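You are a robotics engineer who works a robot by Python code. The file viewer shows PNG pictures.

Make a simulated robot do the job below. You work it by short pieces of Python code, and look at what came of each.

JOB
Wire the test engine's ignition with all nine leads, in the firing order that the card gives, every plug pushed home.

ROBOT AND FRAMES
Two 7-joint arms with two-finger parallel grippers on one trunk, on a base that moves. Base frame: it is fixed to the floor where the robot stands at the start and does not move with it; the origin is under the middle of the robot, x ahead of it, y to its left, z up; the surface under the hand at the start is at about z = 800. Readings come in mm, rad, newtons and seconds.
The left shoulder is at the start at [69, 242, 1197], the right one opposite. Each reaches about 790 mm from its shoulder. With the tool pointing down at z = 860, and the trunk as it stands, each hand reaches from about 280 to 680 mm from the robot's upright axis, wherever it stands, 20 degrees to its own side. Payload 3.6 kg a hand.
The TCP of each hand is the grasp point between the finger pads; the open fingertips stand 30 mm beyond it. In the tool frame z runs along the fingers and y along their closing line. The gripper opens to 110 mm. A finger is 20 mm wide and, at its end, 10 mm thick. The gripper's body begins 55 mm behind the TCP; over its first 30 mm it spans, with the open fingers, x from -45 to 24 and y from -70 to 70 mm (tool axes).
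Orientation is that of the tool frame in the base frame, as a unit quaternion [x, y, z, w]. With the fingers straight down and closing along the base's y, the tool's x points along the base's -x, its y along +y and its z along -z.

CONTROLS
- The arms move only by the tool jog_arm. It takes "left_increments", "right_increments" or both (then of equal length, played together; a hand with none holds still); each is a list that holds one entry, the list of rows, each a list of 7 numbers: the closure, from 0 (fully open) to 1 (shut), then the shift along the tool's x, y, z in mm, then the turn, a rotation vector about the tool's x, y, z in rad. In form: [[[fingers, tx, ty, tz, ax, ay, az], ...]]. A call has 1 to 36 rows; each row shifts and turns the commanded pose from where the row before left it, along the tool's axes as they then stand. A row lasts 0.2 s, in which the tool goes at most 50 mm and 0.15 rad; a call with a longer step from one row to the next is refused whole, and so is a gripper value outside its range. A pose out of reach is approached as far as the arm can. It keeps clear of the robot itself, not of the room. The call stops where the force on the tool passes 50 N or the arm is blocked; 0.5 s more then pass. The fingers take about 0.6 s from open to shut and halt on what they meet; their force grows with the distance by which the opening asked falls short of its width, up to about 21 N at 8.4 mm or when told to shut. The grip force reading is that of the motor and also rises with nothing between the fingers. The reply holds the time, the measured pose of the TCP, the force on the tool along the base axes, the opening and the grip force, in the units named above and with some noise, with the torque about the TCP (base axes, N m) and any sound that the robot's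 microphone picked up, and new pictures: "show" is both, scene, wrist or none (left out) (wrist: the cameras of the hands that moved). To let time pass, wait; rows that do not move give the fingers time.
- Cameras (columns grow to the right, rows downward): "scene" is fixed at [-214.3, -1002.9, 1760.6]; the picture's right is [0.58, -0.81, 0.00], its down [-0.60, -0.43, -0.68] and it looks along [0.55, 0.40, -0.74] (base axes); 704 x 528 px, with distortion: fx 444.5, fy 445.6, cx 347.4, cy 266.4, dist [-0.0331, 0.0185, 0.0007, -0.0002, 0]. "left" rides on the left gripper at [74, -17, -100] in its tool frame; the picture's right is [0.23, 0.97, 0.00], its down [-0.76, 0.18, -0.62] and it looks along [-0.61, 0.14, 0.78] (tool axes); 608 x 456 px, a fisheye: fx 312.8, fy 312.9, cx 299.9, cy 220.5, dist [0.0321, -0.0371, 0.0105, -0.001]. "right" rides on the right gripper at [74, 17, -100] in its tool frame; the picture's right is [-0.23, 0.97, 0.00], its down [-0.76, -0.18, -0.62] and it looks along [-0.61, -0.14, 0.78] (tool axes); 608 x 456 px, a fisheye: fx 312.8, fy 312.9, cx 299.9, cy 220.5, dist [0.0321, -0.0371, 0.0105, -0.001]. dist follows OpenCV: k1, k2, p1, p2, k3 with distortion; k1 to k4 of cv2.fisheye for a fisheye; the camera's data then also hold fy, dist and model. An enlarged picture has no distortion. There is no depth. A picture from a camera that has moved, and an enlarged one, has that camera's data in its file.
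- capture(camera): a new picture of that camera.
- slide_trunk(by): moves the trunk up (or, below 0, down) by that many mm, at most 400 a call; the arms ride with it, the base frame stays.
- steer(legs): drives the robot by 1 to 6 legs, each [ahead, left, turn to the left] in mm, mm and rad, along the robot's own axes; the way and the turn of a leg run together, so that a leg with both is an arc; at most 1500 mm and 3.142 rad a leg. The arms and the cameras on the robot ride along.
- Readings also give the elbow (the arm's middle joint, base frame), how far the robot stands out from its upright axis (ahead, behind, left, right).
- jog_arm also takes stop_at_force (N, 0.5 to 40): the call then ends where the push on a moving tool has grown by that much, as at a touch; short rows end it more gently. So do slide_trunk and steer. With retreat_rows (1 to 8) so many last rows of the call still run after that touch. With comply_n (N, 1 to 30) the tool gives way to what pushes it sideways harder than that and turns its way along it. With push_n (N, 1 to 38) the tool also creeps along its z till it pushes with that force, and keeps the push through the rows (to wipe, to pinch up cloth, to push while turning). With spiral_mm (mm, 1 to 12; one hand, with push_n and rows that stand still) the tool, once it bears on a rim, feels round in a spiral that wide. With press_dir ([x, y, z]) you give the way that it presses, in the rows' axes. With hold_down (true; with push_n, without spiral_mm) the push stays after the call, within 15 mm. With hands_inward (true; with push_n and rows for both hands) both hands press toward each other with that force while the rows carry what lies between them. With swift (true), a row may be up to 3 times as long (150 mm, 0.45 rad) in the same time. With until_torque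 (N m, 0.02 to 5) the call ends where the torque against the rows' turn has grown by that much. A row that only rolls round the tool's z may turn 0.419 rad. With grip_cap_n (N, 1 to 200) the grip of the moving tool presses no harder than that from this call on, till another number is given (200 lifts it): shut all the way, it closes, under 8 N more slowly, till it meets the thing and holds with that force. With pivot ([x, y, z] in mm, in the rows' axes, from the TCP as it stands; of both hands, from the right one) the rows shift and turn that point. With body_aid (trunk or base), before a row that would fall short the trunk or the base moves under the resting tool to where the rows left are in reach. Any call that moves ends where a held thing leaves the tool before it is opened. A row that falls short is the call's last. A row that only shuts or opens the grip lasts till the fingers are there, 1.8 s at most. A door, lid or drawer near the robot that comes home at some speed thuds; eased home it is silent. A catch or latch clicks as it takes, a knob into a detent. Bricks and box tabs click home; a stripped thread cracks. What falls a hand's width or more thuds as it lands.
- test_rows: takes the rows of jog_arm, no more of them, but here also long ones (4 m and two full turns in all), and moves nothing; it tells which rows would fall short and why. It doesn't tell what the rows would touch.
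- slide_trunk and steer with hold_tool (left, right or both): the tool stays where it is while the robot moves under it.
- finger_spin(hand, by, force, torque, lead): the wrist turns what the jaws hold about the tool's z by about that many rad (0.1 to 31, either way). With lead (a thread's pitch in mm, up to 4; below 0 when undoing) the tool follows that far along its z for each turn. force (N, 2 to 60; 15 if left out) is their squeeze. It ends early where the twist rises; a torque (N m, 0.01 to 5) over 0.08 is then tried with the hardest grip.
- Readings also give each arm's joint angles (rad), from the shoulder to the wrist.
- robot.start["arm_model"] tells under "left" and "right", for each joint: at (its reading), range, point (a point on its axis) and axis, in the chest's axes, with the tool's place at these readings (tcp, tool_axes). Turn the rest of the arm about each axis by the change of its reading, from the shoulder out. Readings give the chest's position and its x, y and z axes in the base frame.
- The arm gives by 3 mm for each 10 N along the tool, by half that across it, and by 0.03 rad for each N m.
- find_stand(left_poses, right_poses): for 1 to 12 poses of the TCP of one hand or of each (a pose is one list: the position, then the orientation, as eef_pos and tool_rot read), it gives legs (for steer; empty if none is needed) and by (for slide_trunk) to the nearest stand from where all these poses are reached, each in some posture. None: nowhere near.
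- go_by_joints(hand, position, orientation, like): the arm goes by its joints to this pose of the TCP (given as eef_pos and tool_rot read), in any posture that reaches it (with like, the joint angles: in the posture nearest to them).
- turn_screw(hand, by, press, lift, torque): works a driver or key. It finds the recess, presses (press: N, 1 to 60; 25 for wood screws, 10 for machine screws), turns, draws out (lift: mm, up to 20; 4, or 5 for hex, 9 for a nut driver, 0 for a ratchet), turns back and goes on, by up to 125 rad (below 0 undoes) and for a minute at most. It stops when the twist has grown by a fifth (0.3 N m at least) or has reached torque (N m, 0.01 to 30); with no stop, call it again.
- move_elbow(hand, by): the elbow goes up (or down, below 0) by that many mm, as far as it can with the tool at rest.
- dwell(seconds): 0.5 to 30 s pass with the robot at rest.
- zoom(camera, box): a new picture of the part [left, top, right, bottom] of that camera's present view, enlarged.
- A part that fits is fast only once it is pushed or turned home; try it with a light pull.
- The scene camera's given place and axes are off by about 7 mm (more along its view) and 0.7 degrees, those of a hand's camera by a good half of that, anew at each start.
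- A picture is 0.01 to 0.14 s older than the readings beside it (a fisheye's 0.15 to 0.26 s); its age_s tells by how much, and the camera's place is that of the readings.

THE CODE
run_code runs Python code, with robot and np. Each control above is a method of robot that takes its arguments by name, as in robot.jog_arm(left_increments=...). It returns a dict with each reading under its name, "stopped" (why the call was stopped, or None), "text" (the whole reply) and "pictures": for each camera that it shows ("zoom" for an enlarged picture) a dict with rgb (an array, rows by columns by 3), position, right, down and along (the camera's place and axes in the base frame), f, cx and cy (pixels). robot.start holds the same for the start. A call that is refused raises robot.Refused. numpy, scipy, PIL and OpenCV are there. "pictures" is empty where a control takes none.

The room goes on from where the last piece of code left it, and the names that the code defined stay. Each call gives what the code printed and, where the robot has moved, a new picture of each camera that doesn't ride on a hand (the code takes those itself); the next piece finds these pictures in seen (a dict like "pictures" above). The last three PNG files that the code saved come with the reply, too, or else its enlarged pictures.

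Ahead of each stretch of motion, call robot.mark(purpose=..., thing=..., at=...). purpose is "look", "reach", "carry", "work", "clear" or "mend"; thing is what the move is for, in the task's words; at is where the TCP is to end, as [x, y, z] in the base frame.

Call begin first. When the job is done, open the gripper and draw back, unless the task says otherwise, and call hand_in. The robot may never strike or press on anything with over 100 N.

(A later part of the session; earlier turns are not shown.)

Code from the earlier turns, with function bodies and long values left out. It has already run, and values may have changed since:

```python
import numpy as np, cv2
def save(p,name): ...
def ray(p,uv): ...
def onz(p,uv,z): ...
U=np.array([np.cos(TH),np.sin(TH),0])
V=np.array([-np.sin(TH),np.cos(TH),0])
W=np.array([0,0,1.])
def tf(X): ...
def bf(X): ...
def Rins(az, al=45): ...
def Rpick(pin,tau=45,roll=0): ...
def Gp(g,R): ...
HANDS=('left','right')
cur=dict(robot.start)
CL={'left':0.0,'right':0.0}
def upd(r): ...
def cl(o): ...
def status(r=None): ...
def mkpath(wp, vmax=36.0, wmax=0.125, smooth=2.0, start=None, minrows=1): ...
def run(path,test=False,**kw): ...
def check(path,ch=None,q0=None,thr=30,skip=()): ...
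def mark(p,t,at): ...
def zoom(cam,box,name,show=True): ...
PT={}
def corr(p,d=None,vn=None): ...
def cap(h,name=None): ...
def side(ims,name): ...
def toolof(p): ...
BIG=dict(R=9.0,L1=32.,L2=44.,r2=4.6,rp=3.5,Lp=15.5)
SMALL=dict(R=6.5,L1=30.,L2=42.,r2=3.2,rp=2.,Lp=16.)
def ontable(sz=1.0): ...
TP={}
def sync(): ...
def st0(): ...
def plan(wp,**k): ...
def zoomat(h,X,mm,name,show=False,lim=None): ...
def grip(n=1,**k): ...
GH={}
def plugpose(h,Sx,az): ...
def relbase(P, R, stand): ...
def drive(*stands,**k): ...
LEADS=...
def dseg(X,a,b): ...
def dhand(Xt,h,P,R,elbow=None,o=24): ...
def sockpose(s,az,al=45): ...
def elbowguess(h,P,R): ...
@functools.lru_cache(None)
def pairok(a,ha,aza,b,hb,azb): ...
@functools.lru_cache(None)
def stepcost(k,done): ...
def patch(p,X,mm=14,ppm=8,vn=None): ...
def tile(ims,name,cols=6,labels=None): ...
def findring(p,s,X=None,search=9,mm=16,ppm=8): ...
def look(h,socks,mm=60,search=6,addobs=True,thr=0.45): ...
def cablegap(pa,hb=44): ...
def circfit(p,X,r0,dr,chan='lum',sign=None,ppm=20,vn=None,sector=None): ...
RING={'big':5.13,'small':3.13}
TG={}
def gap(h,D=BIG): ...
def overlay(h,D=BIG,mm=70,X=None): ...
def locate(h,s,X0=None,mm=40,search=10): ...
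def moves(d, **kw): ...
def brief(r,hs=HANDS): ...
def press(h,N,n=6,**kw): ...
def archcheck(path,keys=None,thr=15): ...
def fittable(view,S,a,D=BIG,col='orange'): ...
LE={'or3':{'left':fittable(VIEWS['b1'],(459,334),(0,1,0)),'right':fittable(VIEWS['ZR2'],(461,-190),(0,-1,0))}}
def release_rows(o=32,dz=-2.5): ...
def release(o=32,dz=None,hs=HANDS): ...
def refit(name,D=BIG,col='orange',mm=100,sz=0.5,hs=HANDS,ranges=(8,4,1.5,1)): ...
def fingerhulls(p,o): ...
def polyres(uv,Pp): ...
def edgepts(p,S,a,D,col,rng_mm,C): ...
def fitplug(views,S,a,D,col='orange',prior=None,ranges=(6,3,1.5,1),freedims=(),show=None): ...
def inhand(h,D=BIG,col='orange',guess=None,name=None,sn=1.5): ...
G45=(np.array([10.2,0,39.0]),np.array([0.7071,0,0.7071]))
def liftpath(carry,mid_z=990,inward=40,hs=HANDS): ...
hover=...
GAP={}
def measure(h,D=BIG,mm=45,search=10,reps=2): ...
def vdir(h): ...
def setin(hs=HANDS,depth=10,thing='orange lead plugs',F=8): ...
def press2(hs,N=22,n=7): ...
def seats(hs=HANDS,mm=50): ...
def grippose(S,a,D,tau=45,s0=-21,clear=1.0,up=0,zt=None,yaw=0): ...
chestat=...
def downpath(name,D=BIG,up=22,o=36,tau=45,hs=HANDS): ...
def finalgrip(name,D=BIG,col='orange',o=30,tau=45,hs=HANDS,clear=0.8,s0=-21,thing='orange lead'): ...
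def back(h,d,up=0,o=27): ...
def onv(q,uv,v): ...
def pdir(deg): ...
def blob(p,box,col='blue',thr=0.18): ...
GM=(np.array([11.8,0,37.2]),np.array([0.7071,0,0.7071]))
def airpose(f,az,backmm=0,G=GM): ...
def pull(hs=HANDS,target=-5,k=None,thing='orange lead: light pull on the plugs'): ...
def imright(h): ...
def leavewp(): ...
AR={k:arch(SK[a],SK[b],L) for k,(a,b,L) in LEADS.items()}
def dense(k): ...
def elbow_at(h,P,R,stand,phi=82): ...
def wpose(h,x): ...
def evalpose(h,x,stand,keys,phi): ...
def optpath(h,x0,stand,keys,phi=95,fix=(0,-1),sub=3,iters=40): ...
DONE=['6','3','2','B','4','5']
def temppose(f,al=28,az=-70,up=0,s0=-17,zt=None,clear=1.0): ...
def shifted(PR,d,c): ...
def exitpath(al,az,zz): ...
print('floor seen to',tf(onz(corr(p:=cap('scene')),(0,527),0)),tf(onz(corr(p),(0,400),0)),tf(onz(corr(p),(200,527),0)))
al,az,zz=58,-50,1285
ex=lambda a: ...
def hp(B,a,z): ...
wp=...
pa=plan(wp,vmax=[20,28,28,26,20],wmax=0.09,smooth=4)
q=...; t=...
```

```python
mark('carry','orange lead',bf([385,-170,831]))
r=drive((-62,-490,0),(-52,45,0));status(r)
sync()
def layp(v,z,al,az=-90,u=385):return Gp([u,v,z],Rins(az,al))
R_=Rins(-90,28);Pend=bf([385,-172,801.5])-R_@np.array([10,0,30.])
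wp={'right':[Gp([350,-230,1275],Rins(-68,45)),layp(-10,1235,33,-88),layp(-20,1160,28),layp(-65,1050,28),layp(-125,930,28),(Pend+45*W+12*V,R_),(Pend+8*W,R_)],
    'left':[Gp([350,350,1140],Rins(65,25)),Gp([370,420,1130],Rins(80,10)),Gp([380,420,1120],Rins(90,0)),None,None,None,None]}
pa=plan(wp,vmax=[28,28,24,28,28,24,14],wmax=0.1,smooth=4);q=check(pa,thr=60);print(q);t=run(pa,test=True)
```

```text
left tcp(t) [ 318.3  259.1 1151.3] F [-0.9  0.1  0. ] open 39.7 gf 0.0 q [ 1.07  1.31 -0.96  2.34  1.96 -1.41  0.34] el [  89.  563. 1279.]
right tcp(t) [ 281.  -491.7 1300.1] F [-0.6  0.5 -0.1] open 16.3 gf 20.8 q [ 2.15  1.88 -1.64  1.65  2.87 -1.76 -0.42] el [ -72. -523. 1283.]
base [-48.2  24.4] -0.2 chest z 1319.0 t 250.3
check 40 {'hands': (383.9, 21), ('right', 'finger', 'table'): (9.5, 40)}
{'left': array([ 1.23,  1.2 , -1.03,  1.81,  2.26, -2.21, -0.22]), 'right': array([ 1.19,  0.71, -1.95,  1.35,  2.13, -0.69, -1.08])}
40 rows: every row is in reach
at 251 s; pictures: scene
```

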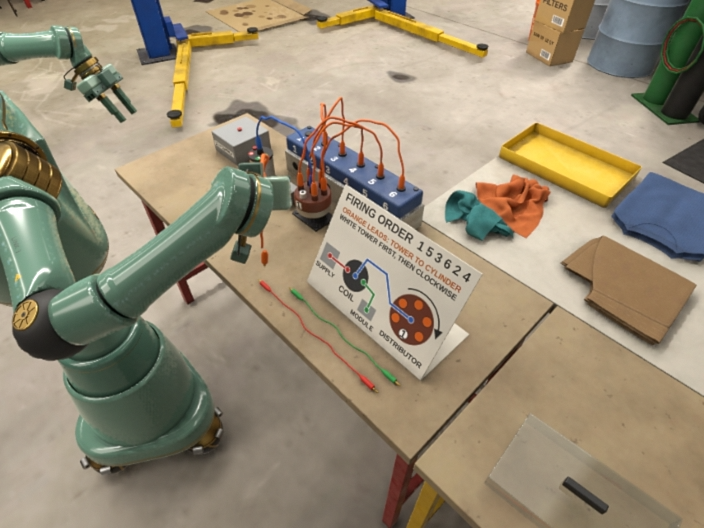

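```python
LU=412
R_=Rins(-90,28);Pend=bf([LU,-238,801.5])-R_@np.array([10,0,30.])
wp={'right':[Gp([360,-200,1290],Rins(-68,52)),layp(60,1280,46,-86,LU-8),layp(118,1262,45,-88,LU-5),layp(105,1218,43,-88,LU-5),layp(15,1195,40,-90,LU),layp(-75,1138,36,-90,LU),layp(-145,1065,33,-90,LU),layp(-200,972,30,-90,LU),layp(-232,880,28,-90,LU),(Pend+14*W,R_)],
    'left':[Gp([330,430,1150],Rins(72,22)),Gp([340,500,1130],Rins(85,8)),None,None,None,Gp([360,450,1120],Rins(90,0)),Gp([385,380,1100],Rpick(V,8)),Gp([400,320,1080],Rpick(V,15)),None,None]}
pa=plan(wp,vmax=[32,30,16,14,26,28,28,28,26,18],wmax=0.1,smooth=3);q=check(pa,thr=60);print(q)
t=run(pa,test=True)
```

```text
check 50 {'hands': (347.3, 25), ('right', 'finger', 'table'): (15.5, 50), ('right', 'body', 'card'): (54.2, 50)}
{'left': array([ 1.33,  0.85, -1.28,  1.84,  2.17, -2.43,  0.29]), 'right': array([ 1.2 ,  0.75, -1.94,  1.16,  2.41, -0.84, -1.35])}
50 rows: every row is in reach
at 254 s; pictures: scene
```

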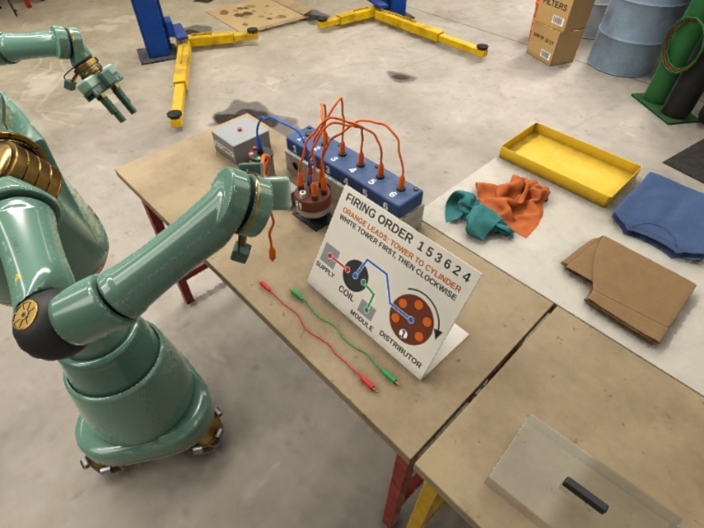

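```python
print(BIG,SMALL,RING,G45,GM)
for h in pa:
    print(h,[ (tf(p).round(0).tolist(),round(c,2)) for p,R,c in pa[h][::5]], tf(pa[h][-1][0]))
```

```text
{'R': 8.87, 'L1': 31.55, 'L2': 43.5, 'r2': 4.6, 'rp': 3.85, 'Lp': 16.1} {'R': 6.5, 'L1': 30.0, 'L2': 42.0, 'r2': 3.2, 'rp': 2.0, 'Lp': 16.0} {'big': 5.13, 'small': 3.13} (array([10.2,  0. , 39. ]), array([0.71, 0.  , 0.71])) (array([11.8,  0. , 37.2]), array([0.71, 0.  , 0.71]))
right [([280.0, -493.0, 1299.0], 1.0), ([308.0, -386.0, 1301.0], 1.0), ([348.0, -235.0, 1304.0], 1.0), ([378.0, -89.0, 1301.0], 1.0), ([402.0, 47.0, 1294.0], 1.0), ([406.0, 95.0, 1258.0], 1.0), ([411.0, 8.0, 1213.0], 1.0), ([412.0, -106.0, 1139.0], 1.0), ([412.0, -189.0, 1032.0], 1.0), ([412.0, -238.0, 913.0], 1.0), ([412.0, -243.0, 847.0], 1.0)] [ 412.   -243.25  846.68]
left [([317.0, 258.0, 1151.0], 0.64), ([321.0, 328.0, 1159.0], 0.64), ([327.0, 425.0, 1170.0], 0.64), ([333.0, 471.0, 1163.0], 0.64), ([339.0, 502.0, 1154.0], 0.64), ([340.0, 503.0, 1154.0], 0.64), ([341.0, 500.0, 1153.0], 0.64), ([366.0, 432.0, 1139.0], 0.64), ([394.0, 340.0, 1112.0], 0.64), ([400.0, 314.0, 1103.0], 0.64), ([400.0, 314.0, 1103.0], 0.64)] [ 400.    313.79 1103.18]
at 254 s; pictures: none, as the robot has not moved
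```

```python
mark('carry','orange lead',Pend)
r=run(pa);status(r);brief(r)
L=cap('left','l7');Rr=cap('right','r7');side([L['rgb'],Rr['rgb']],'hands.png')
```

```text
left tcp(t) [ 400.8  315.7 1102.9] F [-0.1 -0.9  0.4] open 39.7 gf 0.1 q [ 1.33  0.85 -1.28  1.84  2.17 -2.43  0.28] el [ 209.  486. 1257.]
right tcp(t) [ 412.6 -244.   850.9] F [ 0.2 -0.5 -0.1] open 16.3 gf 21.4 q [ 1.15  0.77 -1.82  1.17  2.32 -0.9  -1.28] el [ 201. -413. 1200.]
base [-48.2  24.1] -0.2 chest z 1317.8 t 265.8
stopped: None
  left tcp [ 400.8  315.7 1102.9] F [-0.1 -0.9  0.4] meanF None M [-0.01, -0.01, 0.01] open 39.7
  right tcp [ 412.6 -244.   850.9] F [ 0.2 -0.5 -0.1] meanF None M [-0.03, -0.02, -0.01] open 16.3
  > left joints allow a turn about the tool's z of: [3.491, -2.967]
  > right joints allow a turn about the tool's z of: [4.538, -1.92]
at 266 s; pictures: scene, hands.png
```

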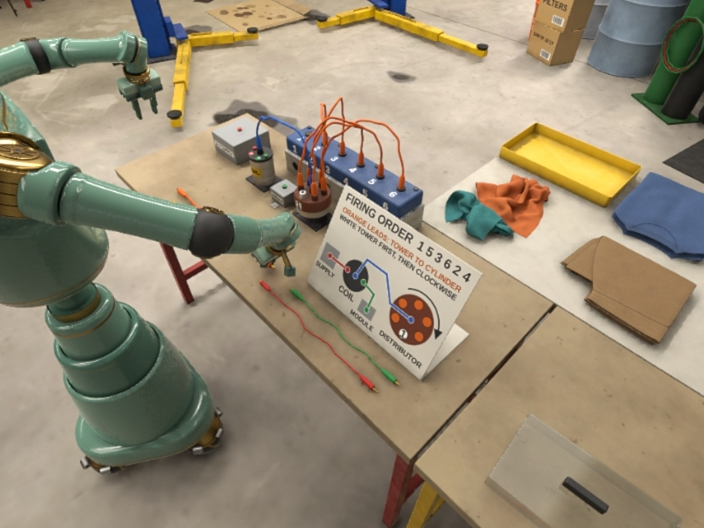

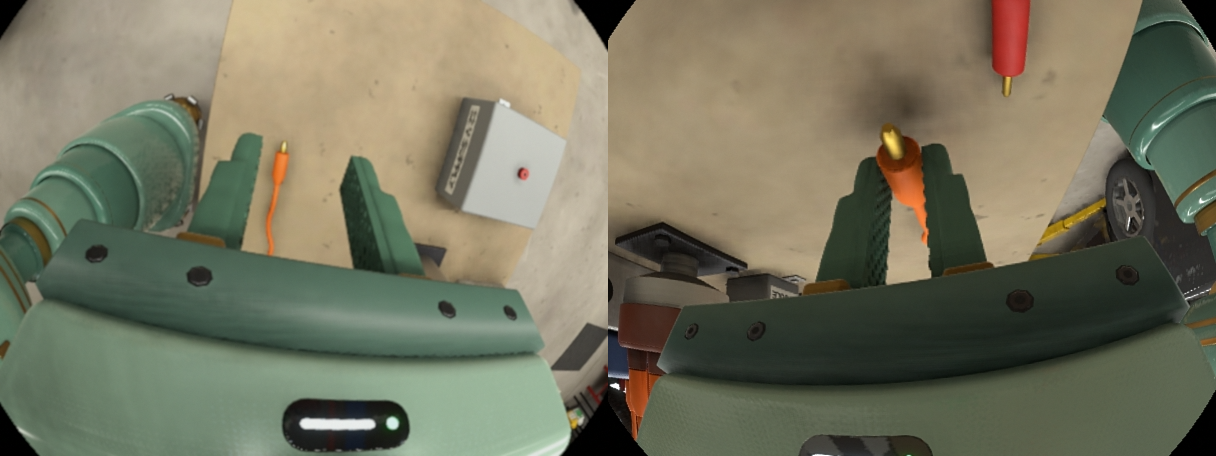

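```python
sync();status()
q=corr(L)
def ray_plane(q,uv,z):
    return None
print([n for n in ['unproj','ray','pix2plane','hit','onplane'] if n in globals()])
P,R=TP['right'];print('corner',tf(P+R@np.array([10,0,30.])),'shoulder',tf(P+R@GH['right'][0]),tf(R@GH['right'][1]))
```

```text
left tcp(t) [ 400.8  315.7 1102.9] F [-0.1 -0.9  0.4] open 39.7 gf 0.1 q [ 1.33  0.85 -1.28  1.84  2.17 -2.43  0.28] el [ 209.  486. 1257.]
right tcp(t) [ 412.6 -244.   850.9] F [ 0.2 -0.5 -0.1] open 16.3 gf 21.4 q [ 1.15  0.77 -1.82  1.17  2.32 -0.9  -1.28] el [ 201. -413. 1200.]
base [-48.2  24.1] -0.2 chest z 1317.8 t 265.8
['ray']
corner [ 411.93 -239.2   817.53] shoulder [ 412.02 -250.31  825.68] [ 0. -1.  0.]
at 266 s; pictures: none, as the robot has not moved
```

```python
def hitz(p,uv,z):
    o,d=ray(corr(p),uv);return o+d*(z-o[2])/d[2]
A=hitz(L,(282,153),809);B=hitz(L,(278,183),809);print(tf(A),tf(B))
a=(A-B)/np.linalg.norm(A-B)
z=zoomat('left',A-14*a,120,'or6L')
f=fitplug([z],A,a,BIG,'orange',prior=ontable(0.3),ranges=(8,4,1.5,1));print(tf(f['S']),tf(f['a']),f['n'],f['rms'])
side([f['ims'][0]],'fit.png')
```

```text
[400.88 273.94 809.  ] [403.83 232.39 809.  ]
[401.83 274.47 808.86] [-0.03  1.    0.  ] 145 0.05
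at 266 s; pictures: fit.png
```

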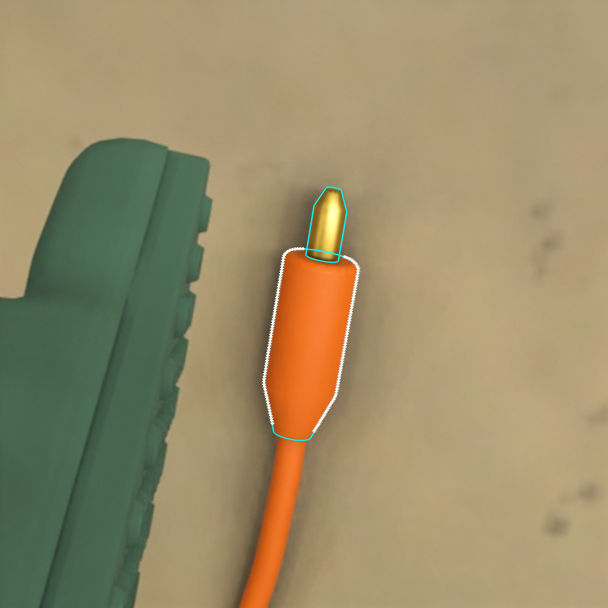

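```python
LE['or6']={'left':f,'right':dict(S=bf([412,-250.3,808.9]),a=-V.copy())}
YAW={'left':0,'right':0}
sync()
P,R=TP['right']
Pd=P-16.2*W
gl=lambda h,up,o=36,tau=45:(*grippose(LE['or6'][h]['S'],LE['or6'][h]['a'],BIG,tau=tau,up=up,yaw=0),cl(o))
# right: after set-down
st={'left':(*TP['left'],CL['left']),'right':(Pd,R,cl(36))}
Rm=Rpick(-V,8);cm=bf([412,-232,801+20])
wp={'right':[(Pd+10*W,R,cl(36)),(cm-Rm@np.array([0,0,30.]),Rm,cl(36)),gl('right',22)],
    'left':[(TP['left'][0]-25*W,TP['left'][1]),gl('left',110,tau=33),gl('left',22)]}
pb=mkpath(wp,start=st,vmax=[20,36,22])
check(pb);archcheck(pb)
print([ (round(min((p+R_@np.array([x,0,30.]))[2] for x in(-10,10))-800,1)) for p,R_,c in pb['right']])
print(len(pb['right']))
```

```text
check 14 {('right', 'finger', 'table'): (1.3, 0), 'hands': (69.9, 14), ('left', 'finger', 'table'): (23.0, 14)}
arches {}
[np.float64(1.3), np.float64(3.3), np.float64(8.1), np.float64(11.9), np.float64(13.5), np.float64(15.5), np.float64(17.8), np.float64(19.1), np.float64(19.3), np.float64(19.2), np.float64(19.5), np.float64(20.2), np.float64(21.4), np.float64(22.6), np.float64(23.0)]
15
at 266 s; pictures: none, as the robot has not moved
```

```python
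mark('carry','orange lead',Pd)
r=moves({'right':[-7*W,-5*W,-3*W,-1.2*W]},stop_at_force=4);brief(r,['right'])
r=grip(right=cl(36))
sync();print(tf(TP['right'][0]))
wp['right'][0]=(TP['right'][0]+10*W,TP['right'][1],cl(36))
pb=plan(wp,vmax=[20,36,22])
mark('reach','orange lead',wp['right'][-1][0])
r=run(pb);brief(r)
side(refit('or6',sz=1.0),'fit.png')
```

```text
stopped: None
  right tcp [ 413.4 -243.1  832.4] F [-0.   0.2  0.2] meanF None M [0.01, 0.0, 0.03] open 16.3
  > right joints allow a turn about the tool's z of: [4.538, -1.745]
[ 412.2  -242.07  830.72]
stopped: None
  left tcp [405.4 240.6 851.6] F [-0.   0.1 -0.2] meanF None M [-0.04, -0.01, 0.02] open 36.6
  right tcp [ 412.8 -215.6  850.3] F [-0.2 -0.2 -0.2] meanF None M [-0.01, -0.01, 0.0] open 36.3
  > left joints allow a turn about the tool's z of: [3.142, -2.793]
  > right joints allow a turn about the tool's z of: [2.793, -3.142]
left plug [401.83 276.5  808.11] [-0.02  1.    0.  ] 146 0.08 change [ 0.    2.04 -0.75]
right plug [ 412.27 -247.36  808.99] [ 0. -1. -0.] 148 0.18 change [0.27 2.94 0.09]
at 271 s; pictures: scene, fit.png
```

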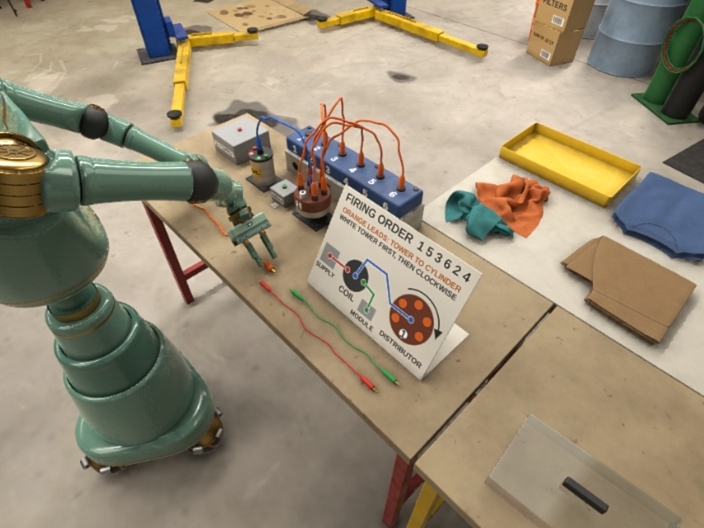

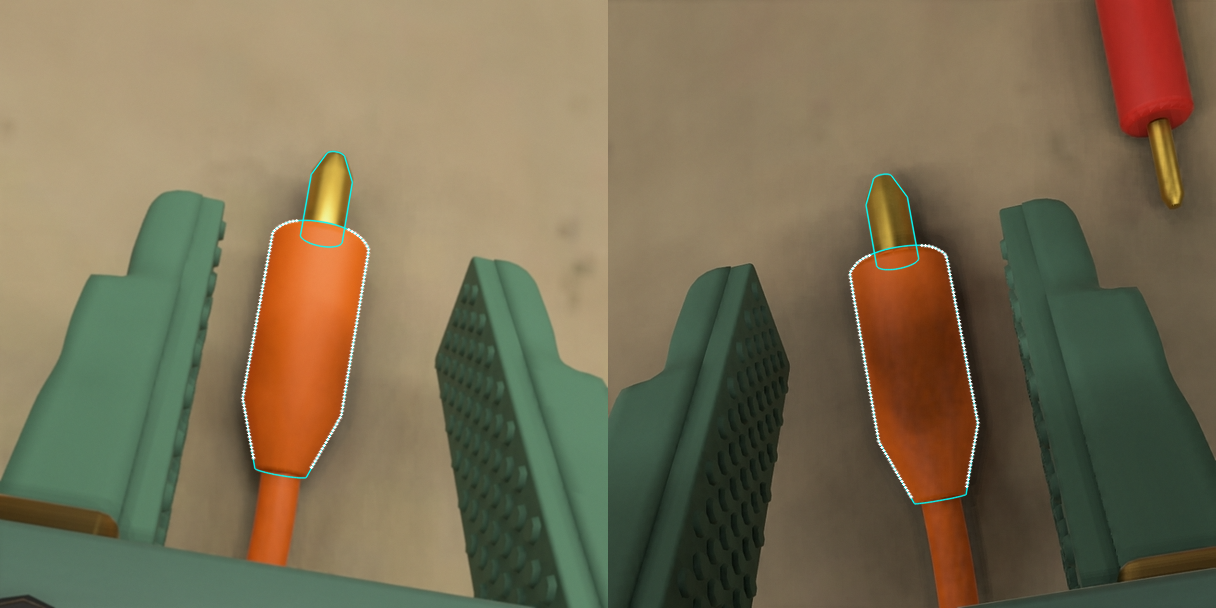

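```python
z=zoomat('right',bf([362,-276,806.5]),90,'redclose')
fr=fitplug([z],bf([362,-264,806.5]),V,SMALL,'red',prior=ontable(0.3),ranges=(6,3,1.5,1),freedims=('R','L1','L2','r2'));print(tf(fr['S']),tf(fr['a']),fr['D'],fr['n'],fr['rms'])
side([fr['ims'][0]],'red.png')
r=finalgrip('or6')
```

```text
[ 362.25 -263.23  806.35] [0.01 1.   0.  ] {'R': np.float64(6.3513707193580204), 'L1': np.float64(31.892413816361028), 'L2': np.float64(42.05962988512592), 'r2': np.float64(3.4009029003900784), 'rp': 2.0, 'Lp': 16.0} 146 0.06
left plug [401.84 276.48 808.07] [-0.02  1.   -0.  ] 146 0.11 change [ 0.01 -0.02 -0.04]
right plug [ 412.22 -247.29  809.13] [ 0. -1. -0.] 148 0.19 change [-0.05  0.08  0.14]
left step [ -1.65   1.43 -22.86]
right step [ -0.34   2.38 -21.96]
stopped: None
  left tcp [403.7 239.7 829.2] F [-0.6 -0.5  0.1] meanF None M [-0.01, 0.03, -0.01] open 30.8
  right tcp [ 412.7 -212.9  829.7] F [-0.8  0.7  0.2] meanF None M [0.01, 0.03, 0.02] open 30.3
  > left joints allow a turn about the tool's z of: [3.142, -2.967]
  > right joints allow a turn about the tool's z of: [2.967, -2.967]
stopped: None
  left tcp [403.9 239.7 829.7] F [-0.3 -0.3  0.2] meanF [0.2 0.1 0.1] M [0.0, 0.0, -0.02] open 16.5
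  right tcp [ 412.7 -211.5  829.9] F [ 0.6 -0.8 -0.1] meanF [-0.4  0.1  0.4] M [0.0, -0.01, 0.01] open 16.3
  > left joints allow a turn about the tool's z of: [3.142, -2.967]
  > right joints allow a turn about the tool's z of: [2.967, -2.967]
left in hand: shoulder [11.15 -0.44 39.39] angle 44.9 -0.5 tip [22.51 -0.58 50.8 ] 85 0.28
right in hand: shoulder [10.84  0.14 38.89] angle 45.1 0.0 tip [22.25  0.15 50.26] 73 0.38
at 273 s; pictures: scene, red.png, down.png, fit.png
```

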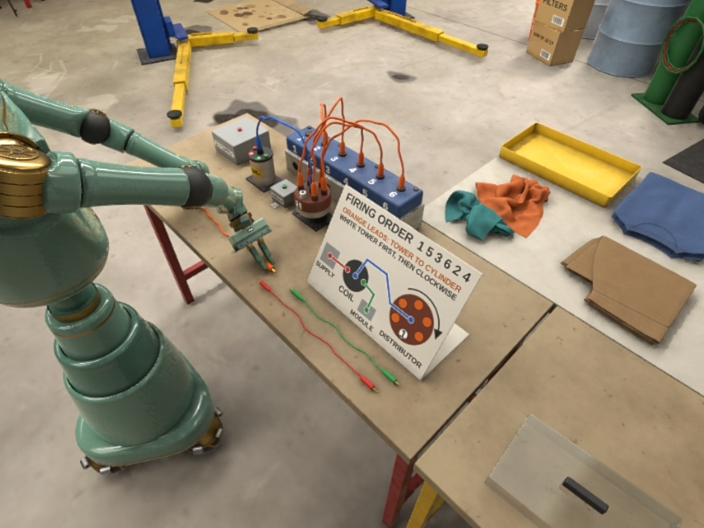

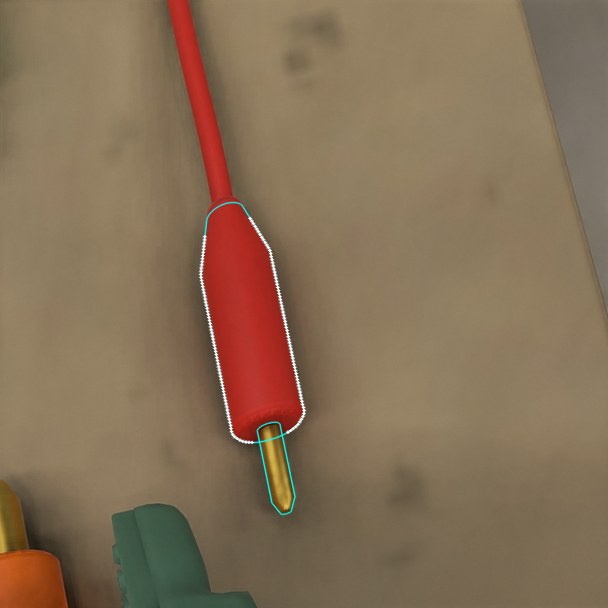

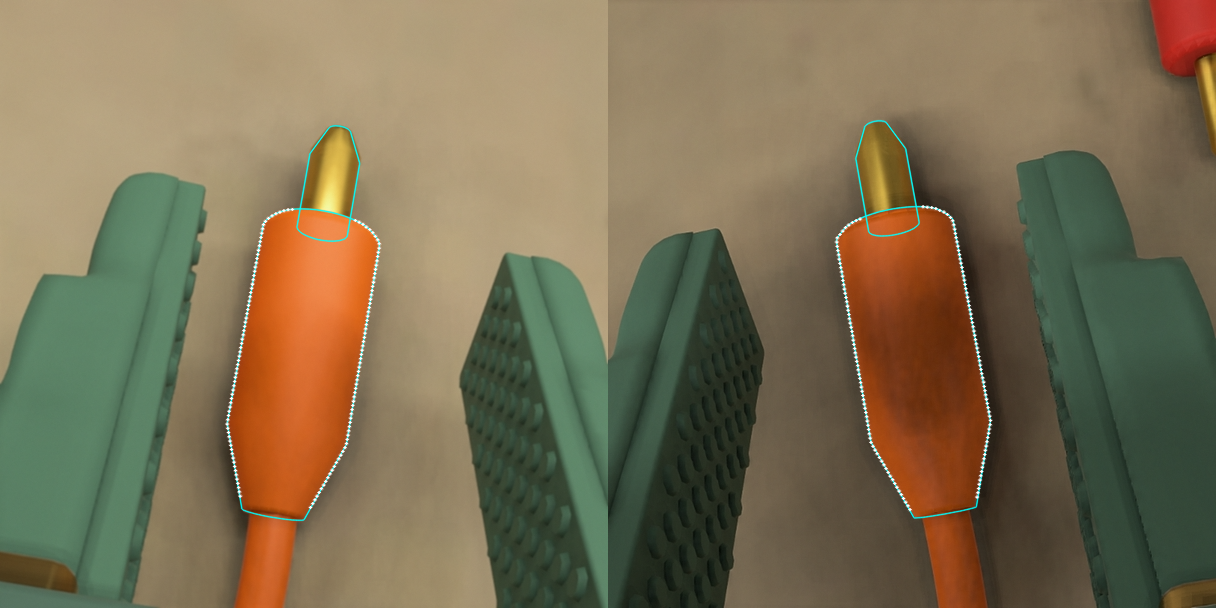

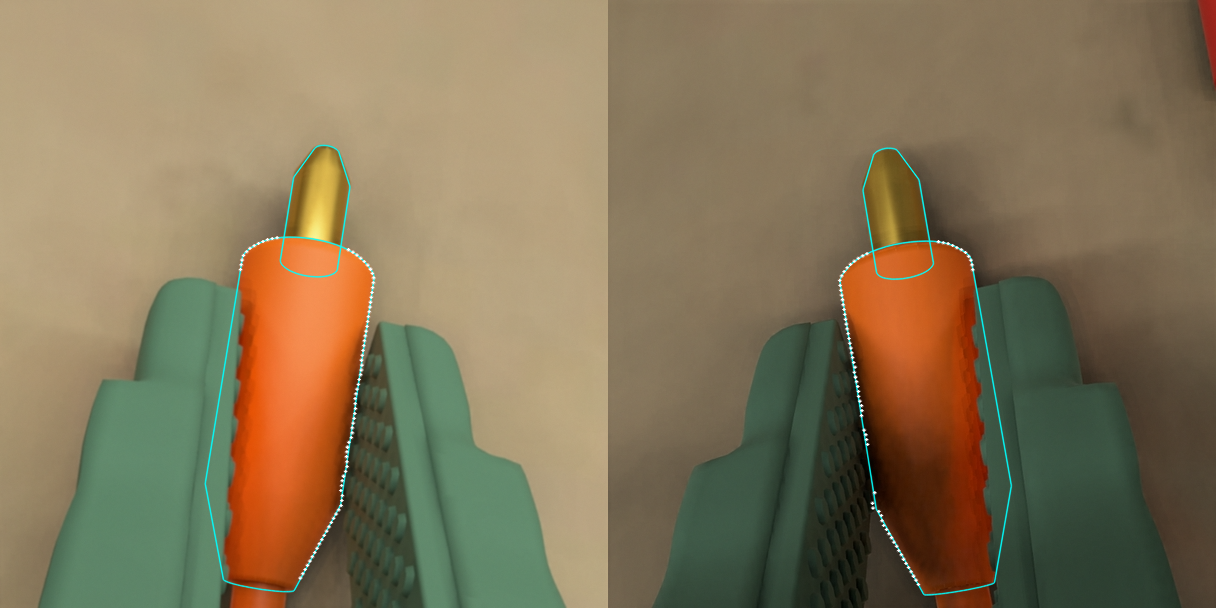

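```python
SMALL=dict(R=6.35,L1=31.55,L2=43.0,r2=3.3,rp=1.85,Lp=16.1)
print(LEADS)
for k in DONE:
    C=np.array(AR[k][0]);print(k,C.shape,C[np.argmax(C[:,2])].round(0),C[0].round(0))
JOB={'left':('c1',45),'right':('white',-8)};STAND=(175,-50,0)
print(list(PT))
cw={'left':plugpose('left',bf([585,150,1120]),30),'right':plugpose('right',bf([580,-160,1080]),-8)}
carry={h:relbase(*cw[h],STAND) for h in HANDS}
pl=liftpath(carry);q=check(pl);archcheck(pl);print(cablegap(pl));run(pl,test=True)
ch=chestat(STAND)
wp={'left':[plugpose('left',bf([690,135,1135]),38),plugpose('left',bf([795,85,1075]),45),hover('left',45),hover('left',10)],
    'right':[plugpose('right',bf([595,-155,1075]),-8),plugpose('right',bf([608,-150,1020]),-8),hover('right',45,4),hover('right',10)]}
pc=mkpath(wp,start={h:(*cw[h],1.) for h in HANDS},vmax=[32,32,25,14]);q2=check(pc,ch,q);archcheck(pc);print(cablegap(pc),q2)
```

```text
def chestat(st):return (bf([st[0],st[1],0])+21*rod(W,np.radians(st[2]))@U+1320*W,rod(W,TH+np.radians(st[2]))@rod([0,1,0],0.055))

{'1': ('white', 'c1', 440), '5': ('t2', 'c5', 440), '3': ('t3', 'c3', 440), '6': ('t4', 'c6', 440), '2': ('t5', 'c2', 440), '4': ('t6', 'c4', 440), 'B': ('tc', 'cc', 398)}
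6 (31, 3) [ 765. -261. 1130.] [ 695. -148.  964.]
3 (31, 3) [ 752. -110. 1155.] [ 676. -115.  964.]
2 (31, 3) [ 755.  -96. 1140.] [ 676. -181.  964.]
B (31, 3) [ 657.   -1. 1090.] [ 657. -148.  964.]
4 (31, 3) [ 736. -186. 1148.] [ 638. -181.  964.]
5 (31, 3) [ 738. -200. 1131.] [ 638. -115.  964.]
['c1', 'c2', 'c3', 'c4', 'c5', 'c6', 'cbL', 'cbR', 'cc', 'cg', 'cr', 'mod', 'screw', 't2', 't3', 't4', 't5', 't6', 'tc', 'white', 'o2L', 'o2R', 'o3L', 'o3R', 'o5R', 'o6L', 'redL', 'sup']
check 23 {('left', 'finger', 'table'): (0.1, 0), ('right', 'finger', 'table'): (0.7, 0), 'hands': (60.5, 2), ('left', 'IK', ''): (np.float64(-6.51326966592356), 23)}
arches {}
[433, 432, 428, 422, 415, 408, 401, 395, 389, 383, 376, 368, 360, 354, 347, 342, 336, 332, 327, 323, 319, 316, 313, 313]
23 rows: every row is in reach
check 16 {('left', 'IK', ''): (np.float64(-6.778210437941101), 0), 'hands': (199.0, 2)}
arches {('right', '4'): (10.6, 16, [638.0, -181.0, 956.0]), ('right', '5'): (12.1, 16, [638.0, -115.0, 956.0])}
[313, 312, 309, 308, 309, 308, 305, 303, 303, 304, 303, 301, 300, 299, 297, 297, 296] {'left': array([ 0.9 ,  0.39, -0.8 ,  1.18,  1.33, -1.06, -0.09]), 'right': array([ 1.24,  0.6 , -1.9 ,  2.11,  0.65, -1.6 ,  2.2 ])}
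at 273 s; pictures: scene
```

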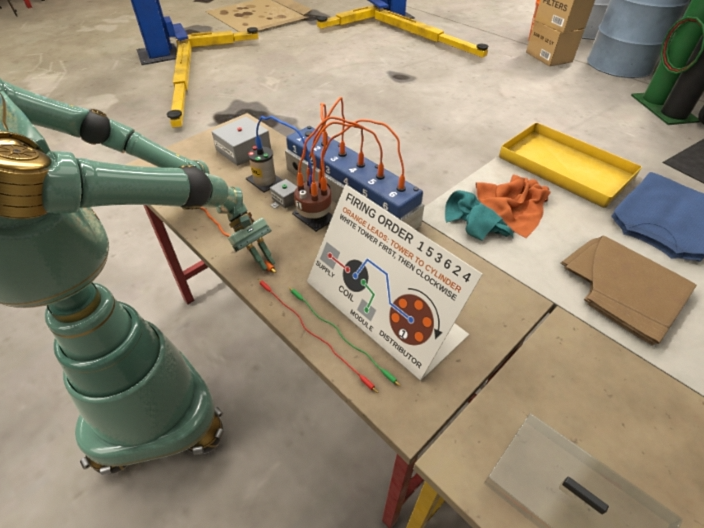

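```python
cw={'left':plugpose('left',bf([600,160,1085]),28),'right':plugpose('right',bf([580,-160,1065]),-8)}
carry={h:relbase(*cw[h],STAND) for h in HANDS}
pl=liftpath(carry);q=check(pl);print(q);print(cablegap(pl));rt=run(pl,test=True)
if 'every row' in rt['text']:
    mark('carry','orange lead to the white tower and cylinder 1',carry['right'][0])
    r=run(pl);status(r)
    if not r['stopped']:
        mark('carry','orange lead to the white tower and cylinder 1',cw['right'][0])
        r=drive(STAND);status(r)
        side([inhand(h)['ims'][0] for h in HANDS],'fit.png')
        side([cap(h)['rgb'] for h in HANDS],'hands.png')
```

```text
check 23 {('left', 'finger', 'table'): (0.1, 0), ('right', 'finger', 'table'): (0.7, 0), 'hands': (60.5, 2)}
{'left': array([ 0.63,  1.16, -0.72,  2.45,  1.17, -1.33,  1.05]), 'right': array([ 1.42,  0.69, -1.73,  2.47,  1.09, -1.95,  2.3 ])}
[433, 432, 428, 422, 416, 409, 403, 397, 392, 386, 379, 372, 365, 359, 353, 348, 343, 338, 334, 331, 327, 324, 322, 321]
23 rows: every row is in reach
left tcp(t) [ 359.2  246.8 1122.5] F [ 1.  -0.9  0.2] open 16.6 gf 21.0 q [ 0.62  1.19 -0.71  2.45  1.18 -1.3   1.03] el [  83.  546. 1214.]
right tcp(t) [ 338.1  -93.7 1102.5] F [-0.7  0.3 -0.4] open 16.3 gf 21.3 q [ 1.42  0.71 -1.71  2.48  1.1  -1.93  2.27] el [ 236. -398. 1261.]
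base [-48.2  24.1] -0.2 chest z 1316.9 t 278.6
left tcp(t) [ 579.1  172.  1121.7] F [ 0.6 -0.5 -0.2] open 16.6 gf 20.8 q [ 0.62  1.19 -0.71  2.45  1.18 -1.3   1.03] el [ 298.  472. 1217.]
right tcp(t) [ 559.  -166.2 1101.4] F [ 0.3 -0.7 -0.7] open 16.3 gf 20.9 q [ 1.42  0.71 -1.71  2.48  1.1  -1.93  2.27] el [ 458. -473. 1260.]
base [167.7 -51.7] -0.2 chest z 1317.3 t 281.4
left in hand: shoulder [11.04 -0.32 39.44] angle 44.8 -0.1 tip [22.38 -0.34 50.87] 65 0.32
right in hand: shoulder [11.24  0.46 38.04] angle 44.9 1.7 tip [22.6   0.94 49.44] 64 1.49
at 283 s; pictures: scene, fit.png, hands.png
```

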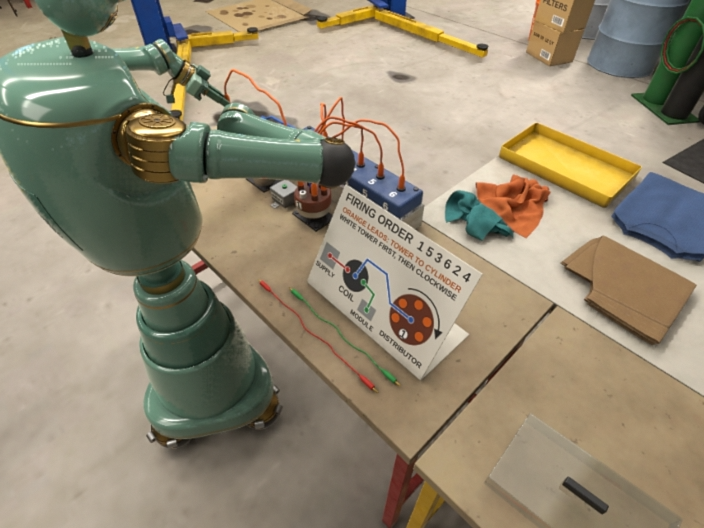

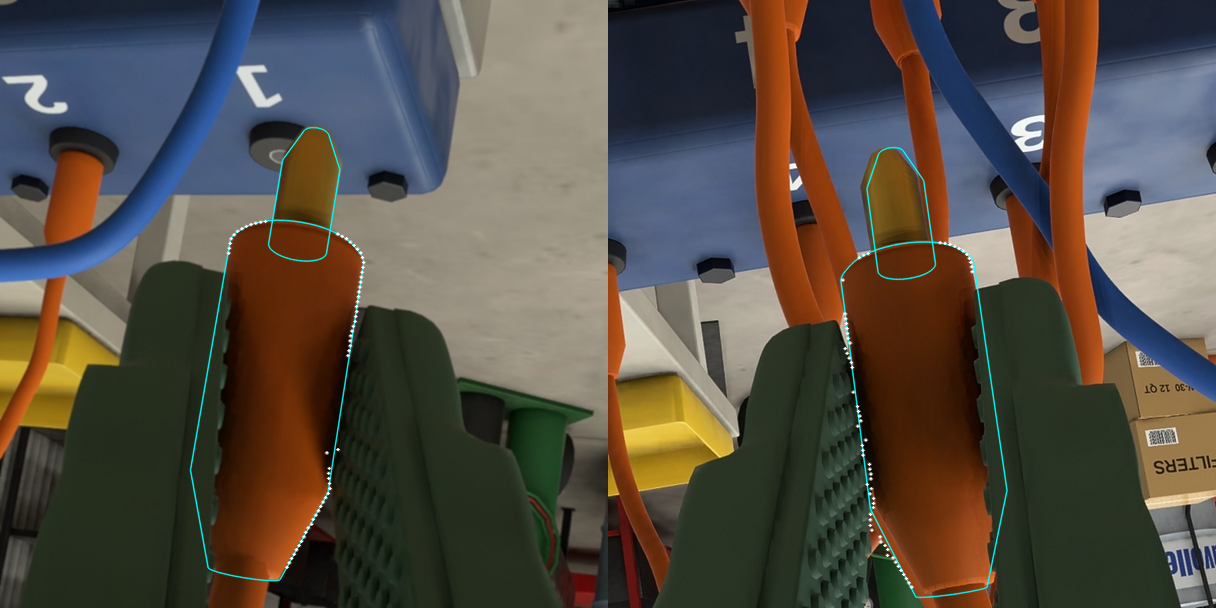

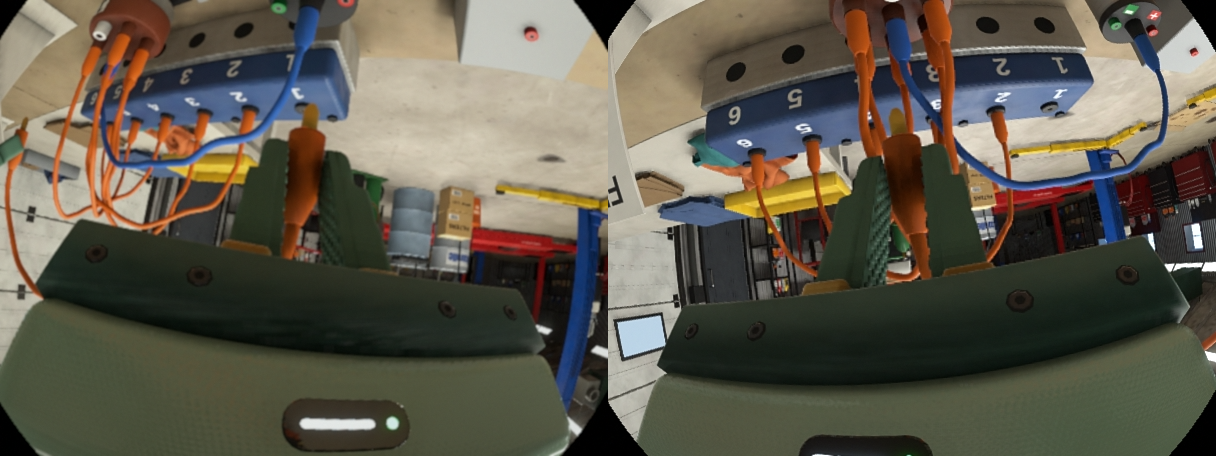

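```python
GH['right']=(np.array([10.8,0.14,38.9]),np.array([np.sin(np.radians(45.0)),0,np.cos(np.radians(45.0))]))
wp={'left':[plugpose('left',bf([690,150,1125]),36),plugpose('left',bf([795,85,1075]),45),hover('left',45),hover('left',10)],
    'right':[plugpose('right',bf([590,-155,1075]),-8),plugpose('right',bf([606,-150,1025]),-8),hover('right',45,4),hover('right',10)]}
pc=plan(wp,vmax=[32,32,25,14]);q2=check(pc);archcheck(pc);rt=run(pc,test=True)
if 'every row' in rt['text']:
    mark('carry','orange lead to the white tower and cylinder 1',wp['right'][-1][0])
    r=run(pc);status(r)
    measure('left');measure('right')
    TG['right']=PT['white'] if GAP['right'] is None else TG['right']
    side([overlay(h) for h in HANDS],'ov.png')
```

```text
check 16 {'hands': (205.3, 16)}
arches {('right', '4'): (10.5, 16, [638.0, -181.0, 956.0]), ('right', '5'): (12.1, 16, [638.0, -115.0, 956.0])}
16 rows: every row is in reach
left tcp(t) [ 814.1   78.8 1007.9] F [-0.5 -0.8 -0.2] open 16.6 gf 21.3 q [ 0.95  0.38 -0.84  1.13  1.37 -1.04 -0.1 ] el [ 455.  288. 1143.]
right tcp(t) [ 599.8 -151.1  979.2] F [-0.2  0.7 -0.1] open 16.3 gf 21.3 q [ 1.21  0.61 -1.85  2.1   0.65 -1.59  2.16] el [ 456. -448. 1198.]
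base [167.4 -51.7] -0.2 chest z 1316.3 t 289.8
left c1 score 0.91 r 5.122 n 120 res 0.027 vs map [ 1.11  0.88 -0.14] gap [-2.09  0.32 -9.98] along -1.7 side -1.3 tilt 0.1
left c1 score 0.87 r 5.126 n 120 res 0.028 vs map [ 1.34  0.63 -0.06] gap [ -1.9    0.28 -10.  ] along -1.5 side -1.1 tilt 0.1
right white score 0.45 r 5.243 n 48 res 0.135 vs map [-10.62   3.28   1.71] gap [-8.72  3.4  -6.85] along -8.2 side 4.6 tilt 0.3
right white score 0.46 r 5.269 n 56 res 0.156 vs map [-11.31   3.26   2.08] gap [-9.4   3.39 -6.47] along -8.8 side 4.7 tilt 0.3
at 292 s; pictures: scene, ov.png
```

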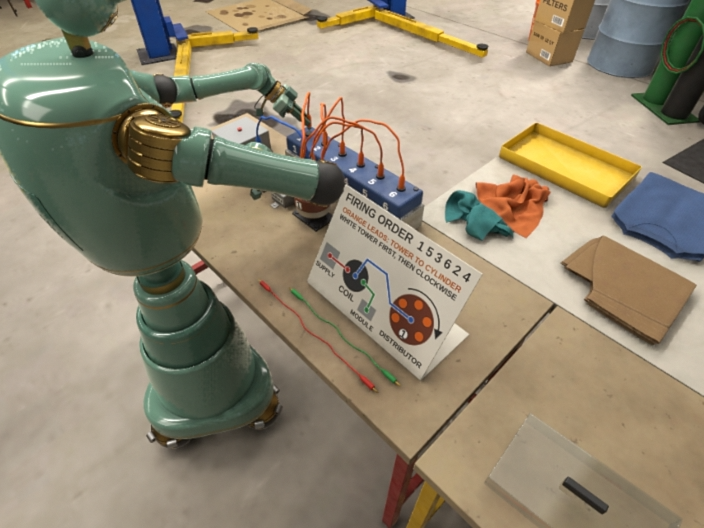

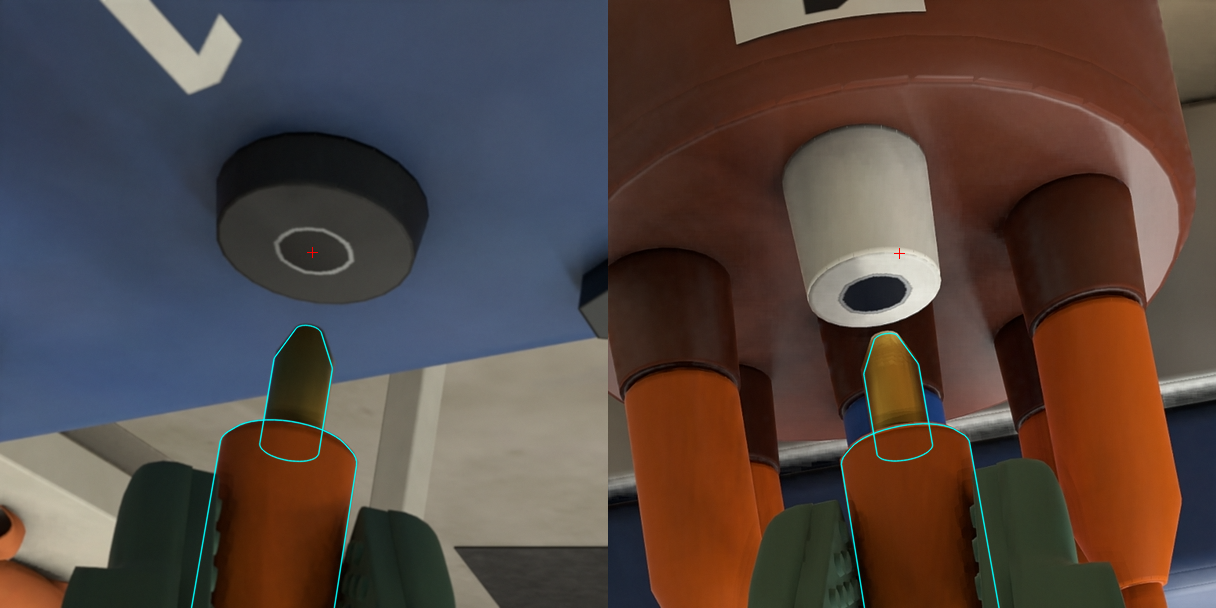

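```python
zl=zoomat('left',TG['left'],40,'c1ring')
o1=circfit(zl,TG['left'],5.18,0.4,sign=1);o2=circfit(zl,TG['left'],4.4,0.4,sign=-1);print('c1 outer/inner',o1[1:],o2[1:],tf(o2[0]-o1[0]))
for k in range(3):
    z=zoomat('right',PT['white'],40,'wring');P,R=toolof(z);tip=P+R@(GH['right'][0]+16.1*GH['right'][1])
    X=PT['white'].copy()
    im=patch(z,X,14,20).astype(np.float32).mean(2);m=(im<80);lab,n=__import__('scipy.ndimage',fromlist=['x']).label(m);l=lab[280,280];yy,xx=np.nonzero(lab==l);X=X-(yy.mean()/20-14)*U-(xx.mean()/20-14)*V
    a=circfit(z,X,4.4,0.5,sign=-1);b=circfit(z,a[0],5.3,0.35,sign=-1);c=circfit(z,a[0],9.6,0.8)
    for nm,o in(('hole',a),('ring',b),('rim',c)):
        if o:print(nm,tf(o[0]-PT['white']),np.round(o[1:],3),'gap',tf(o[0]-tip))
side([patch(z,a[0],14,20),patch(zl,o1[0],14,20)],'p.png')
```

```text
c1 outer/inner (np.float64(5.126706525499711), 120, np.float64(0.030226595467398098)) (np.float64(4.476634576496604), 120, np.float64(0.04323055653569199)) [-0.03 -0.02  0.  ]
hole [ 0.97 -0.52  0.  ] [  4.51 120.     0.03] gap [ 2.87 -0.39 -8.55]
ring [ 0.98 -0.49  0.  ] [  5.26 118.     0.04] gap [ 2.88 -0.37 -8.55]
rim [ 0.28 -0.49  0.  ] [  9.49 100.     0.03] gap [ 2.18 -0.37 -8.55]
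hole [ 0.95 -0.52  0.  ] [  4.51 120.     0.03] gap [ 2.85 -0.4  -8.55]
ring [ 0.97 -0.5   0.  ] [  5.26 118.     0.04] gap [ 2.87 -0.38 -8.55]
rim [ 0.26 -0.5   0.  ] [  9.48 100.     0.02] gap [ 2.17 -0.38 -8.55]
hole [ 0.97 -0.52  0.  ] [  4.51 120.     0.03] gap [ 2.87 -0.4  -8.55]
ring [ 0.99 -0.5   0.  ] [  5.26 118.     0.04] gap [ 2.89 -0.38 -8.55]
rim [ 0.28 -0.49  0.  ] [  9.49 103.     0.02] gap [ 2.18 -0.37 -8.55]
at 296 s; pictures: p.png
```

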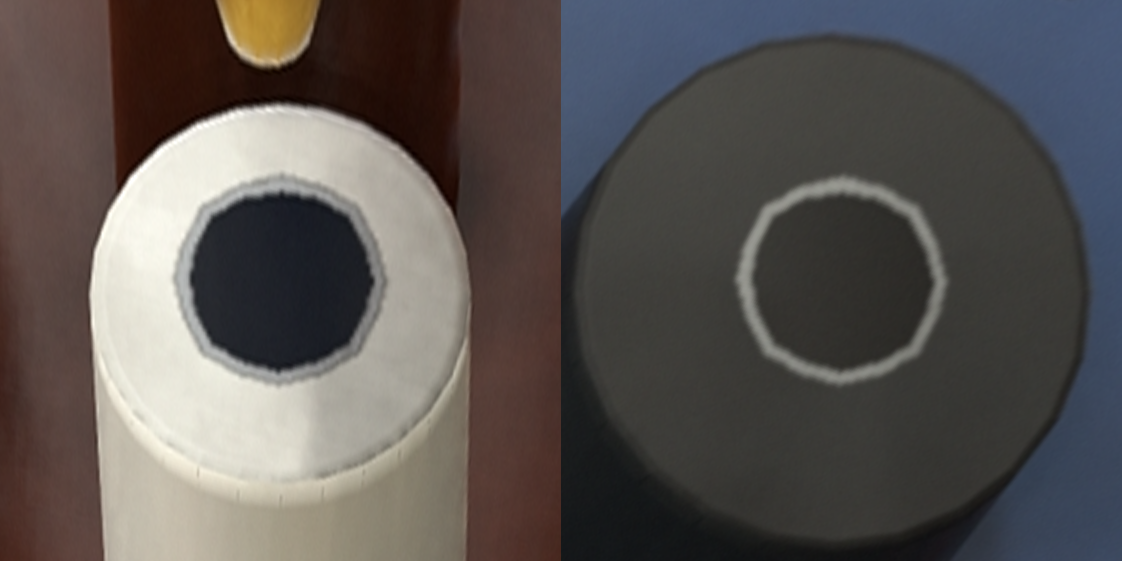

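```python
c=corr(z)['position'];X=c+(a[0]-c)*4.48/a[1];GAP['right']=X-tip;TG['right']=X;print(tf(GAP['right']))
BIAS={'left':1.6,'right':1.7}
r=setin(F=10);seats()
```

```text
[ 1.85 -0.42 -7.96]
stopped: None
  left tcp [811.6  79.6 989.3] F [ 2.4 -0.4  2.3] meanF None M [-0.04, -0.2, 0.0] open 16.6
  right tcp [ 600.3 -151.3  962.5] F [1.3 1.  2.3] meanF None M [0.02, -0.09, 0.03] open 16.3
  > left joints allow a turn about the tool's z of: [2.793, -3.316]
  > right joints allow a turn about the tool's z of: [2.269, -5.76]
   left along force 2.0 side 1.4
   right along force 1.5 side 0.8
at 300 s; pictures: scene, seat.png
```

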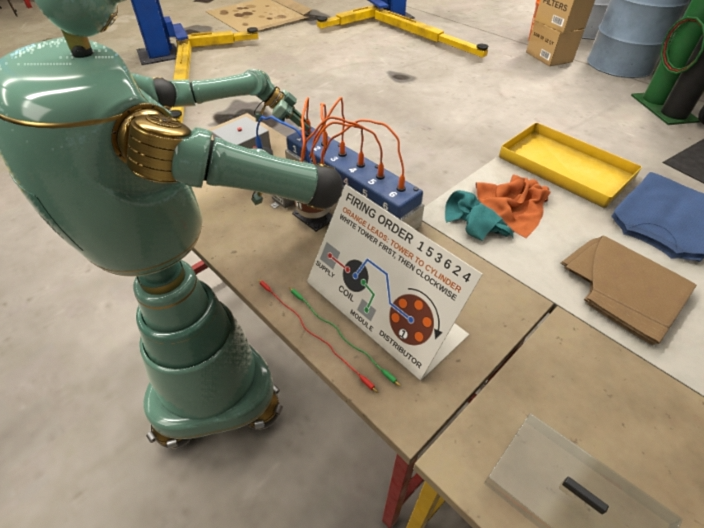

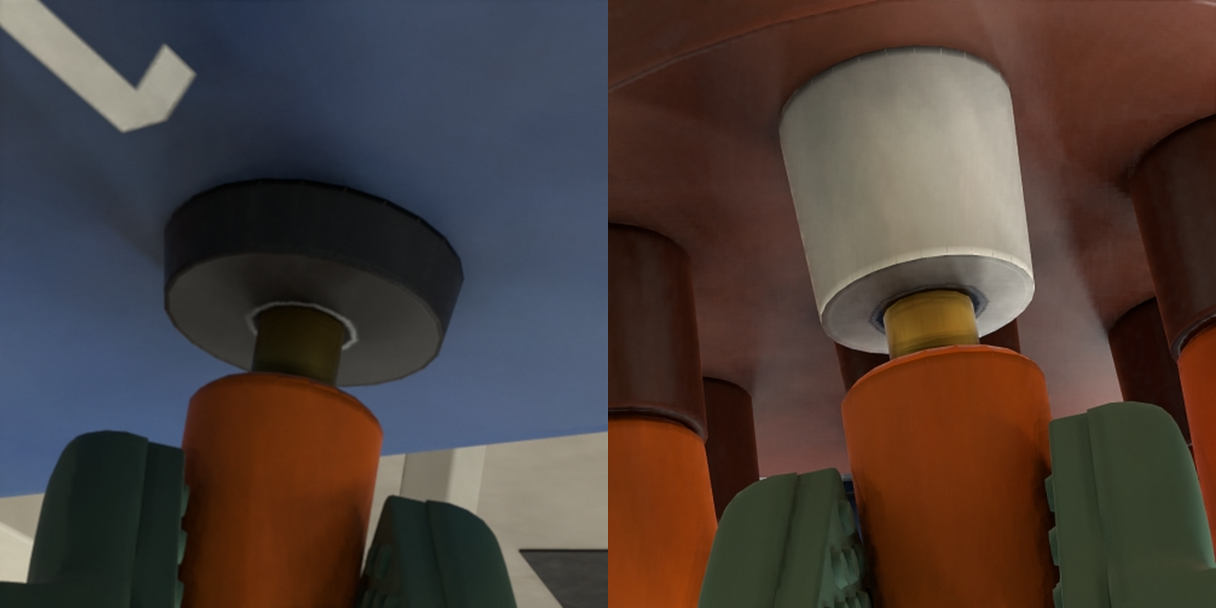

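```python
mark('work','orange lead plugs: press home',TP['right'][0]-8*W)
r=press2(HANDS)
if 'snap' in r['text']:
    r=pull(k={'left':1.65,'right':2.1})
seats()
```

```text
stopped: None
  left tcp [809.7  79.4 981.1] F [ 0.6  0.2 20.7] meanF [ 1.6  0.3 12.7] M [-0.21, -0.23, 0.05] open 16.6
  right tcp [ 598.7 -151.6  955.3] F [ 1.5 -0.6 20.9] meanF [ 1.2  0.9 12.6] M [-0.05, -0.31, -0.01] open 16.3
  > left joints allow a turn about the tool's z of: [2.793, -3.316]
  > right joints allow a turn about the tool's z of: [2.269, -5.76]
  > heard: snap, snap
stopped: None
  left tcp [810.3  80.  981.1] F [ 1.7 -2.9 -5.1] meanF [ 1.  -2.3 -5. ] M [-0.05, -0.03, -0.05] open 16.6
  right tcp [ 600.9 -151.5  955.8] F [-0.1  3.8 -5. ] meanF [-0.4  3.6 -5.4] M [0.14, 0.05, 0.06] open 16.3
  > left joints allow a turn about the tool's z of: [2.793, -3.316]
  > right joints allow a turn about the tool's z of: [2.269, -5.76]
{'left': 1.66, 'right': 2.1}
rise {'left': 0.0, 'right': 0.5}
at 303 s; pictures: scene, seat.png
```

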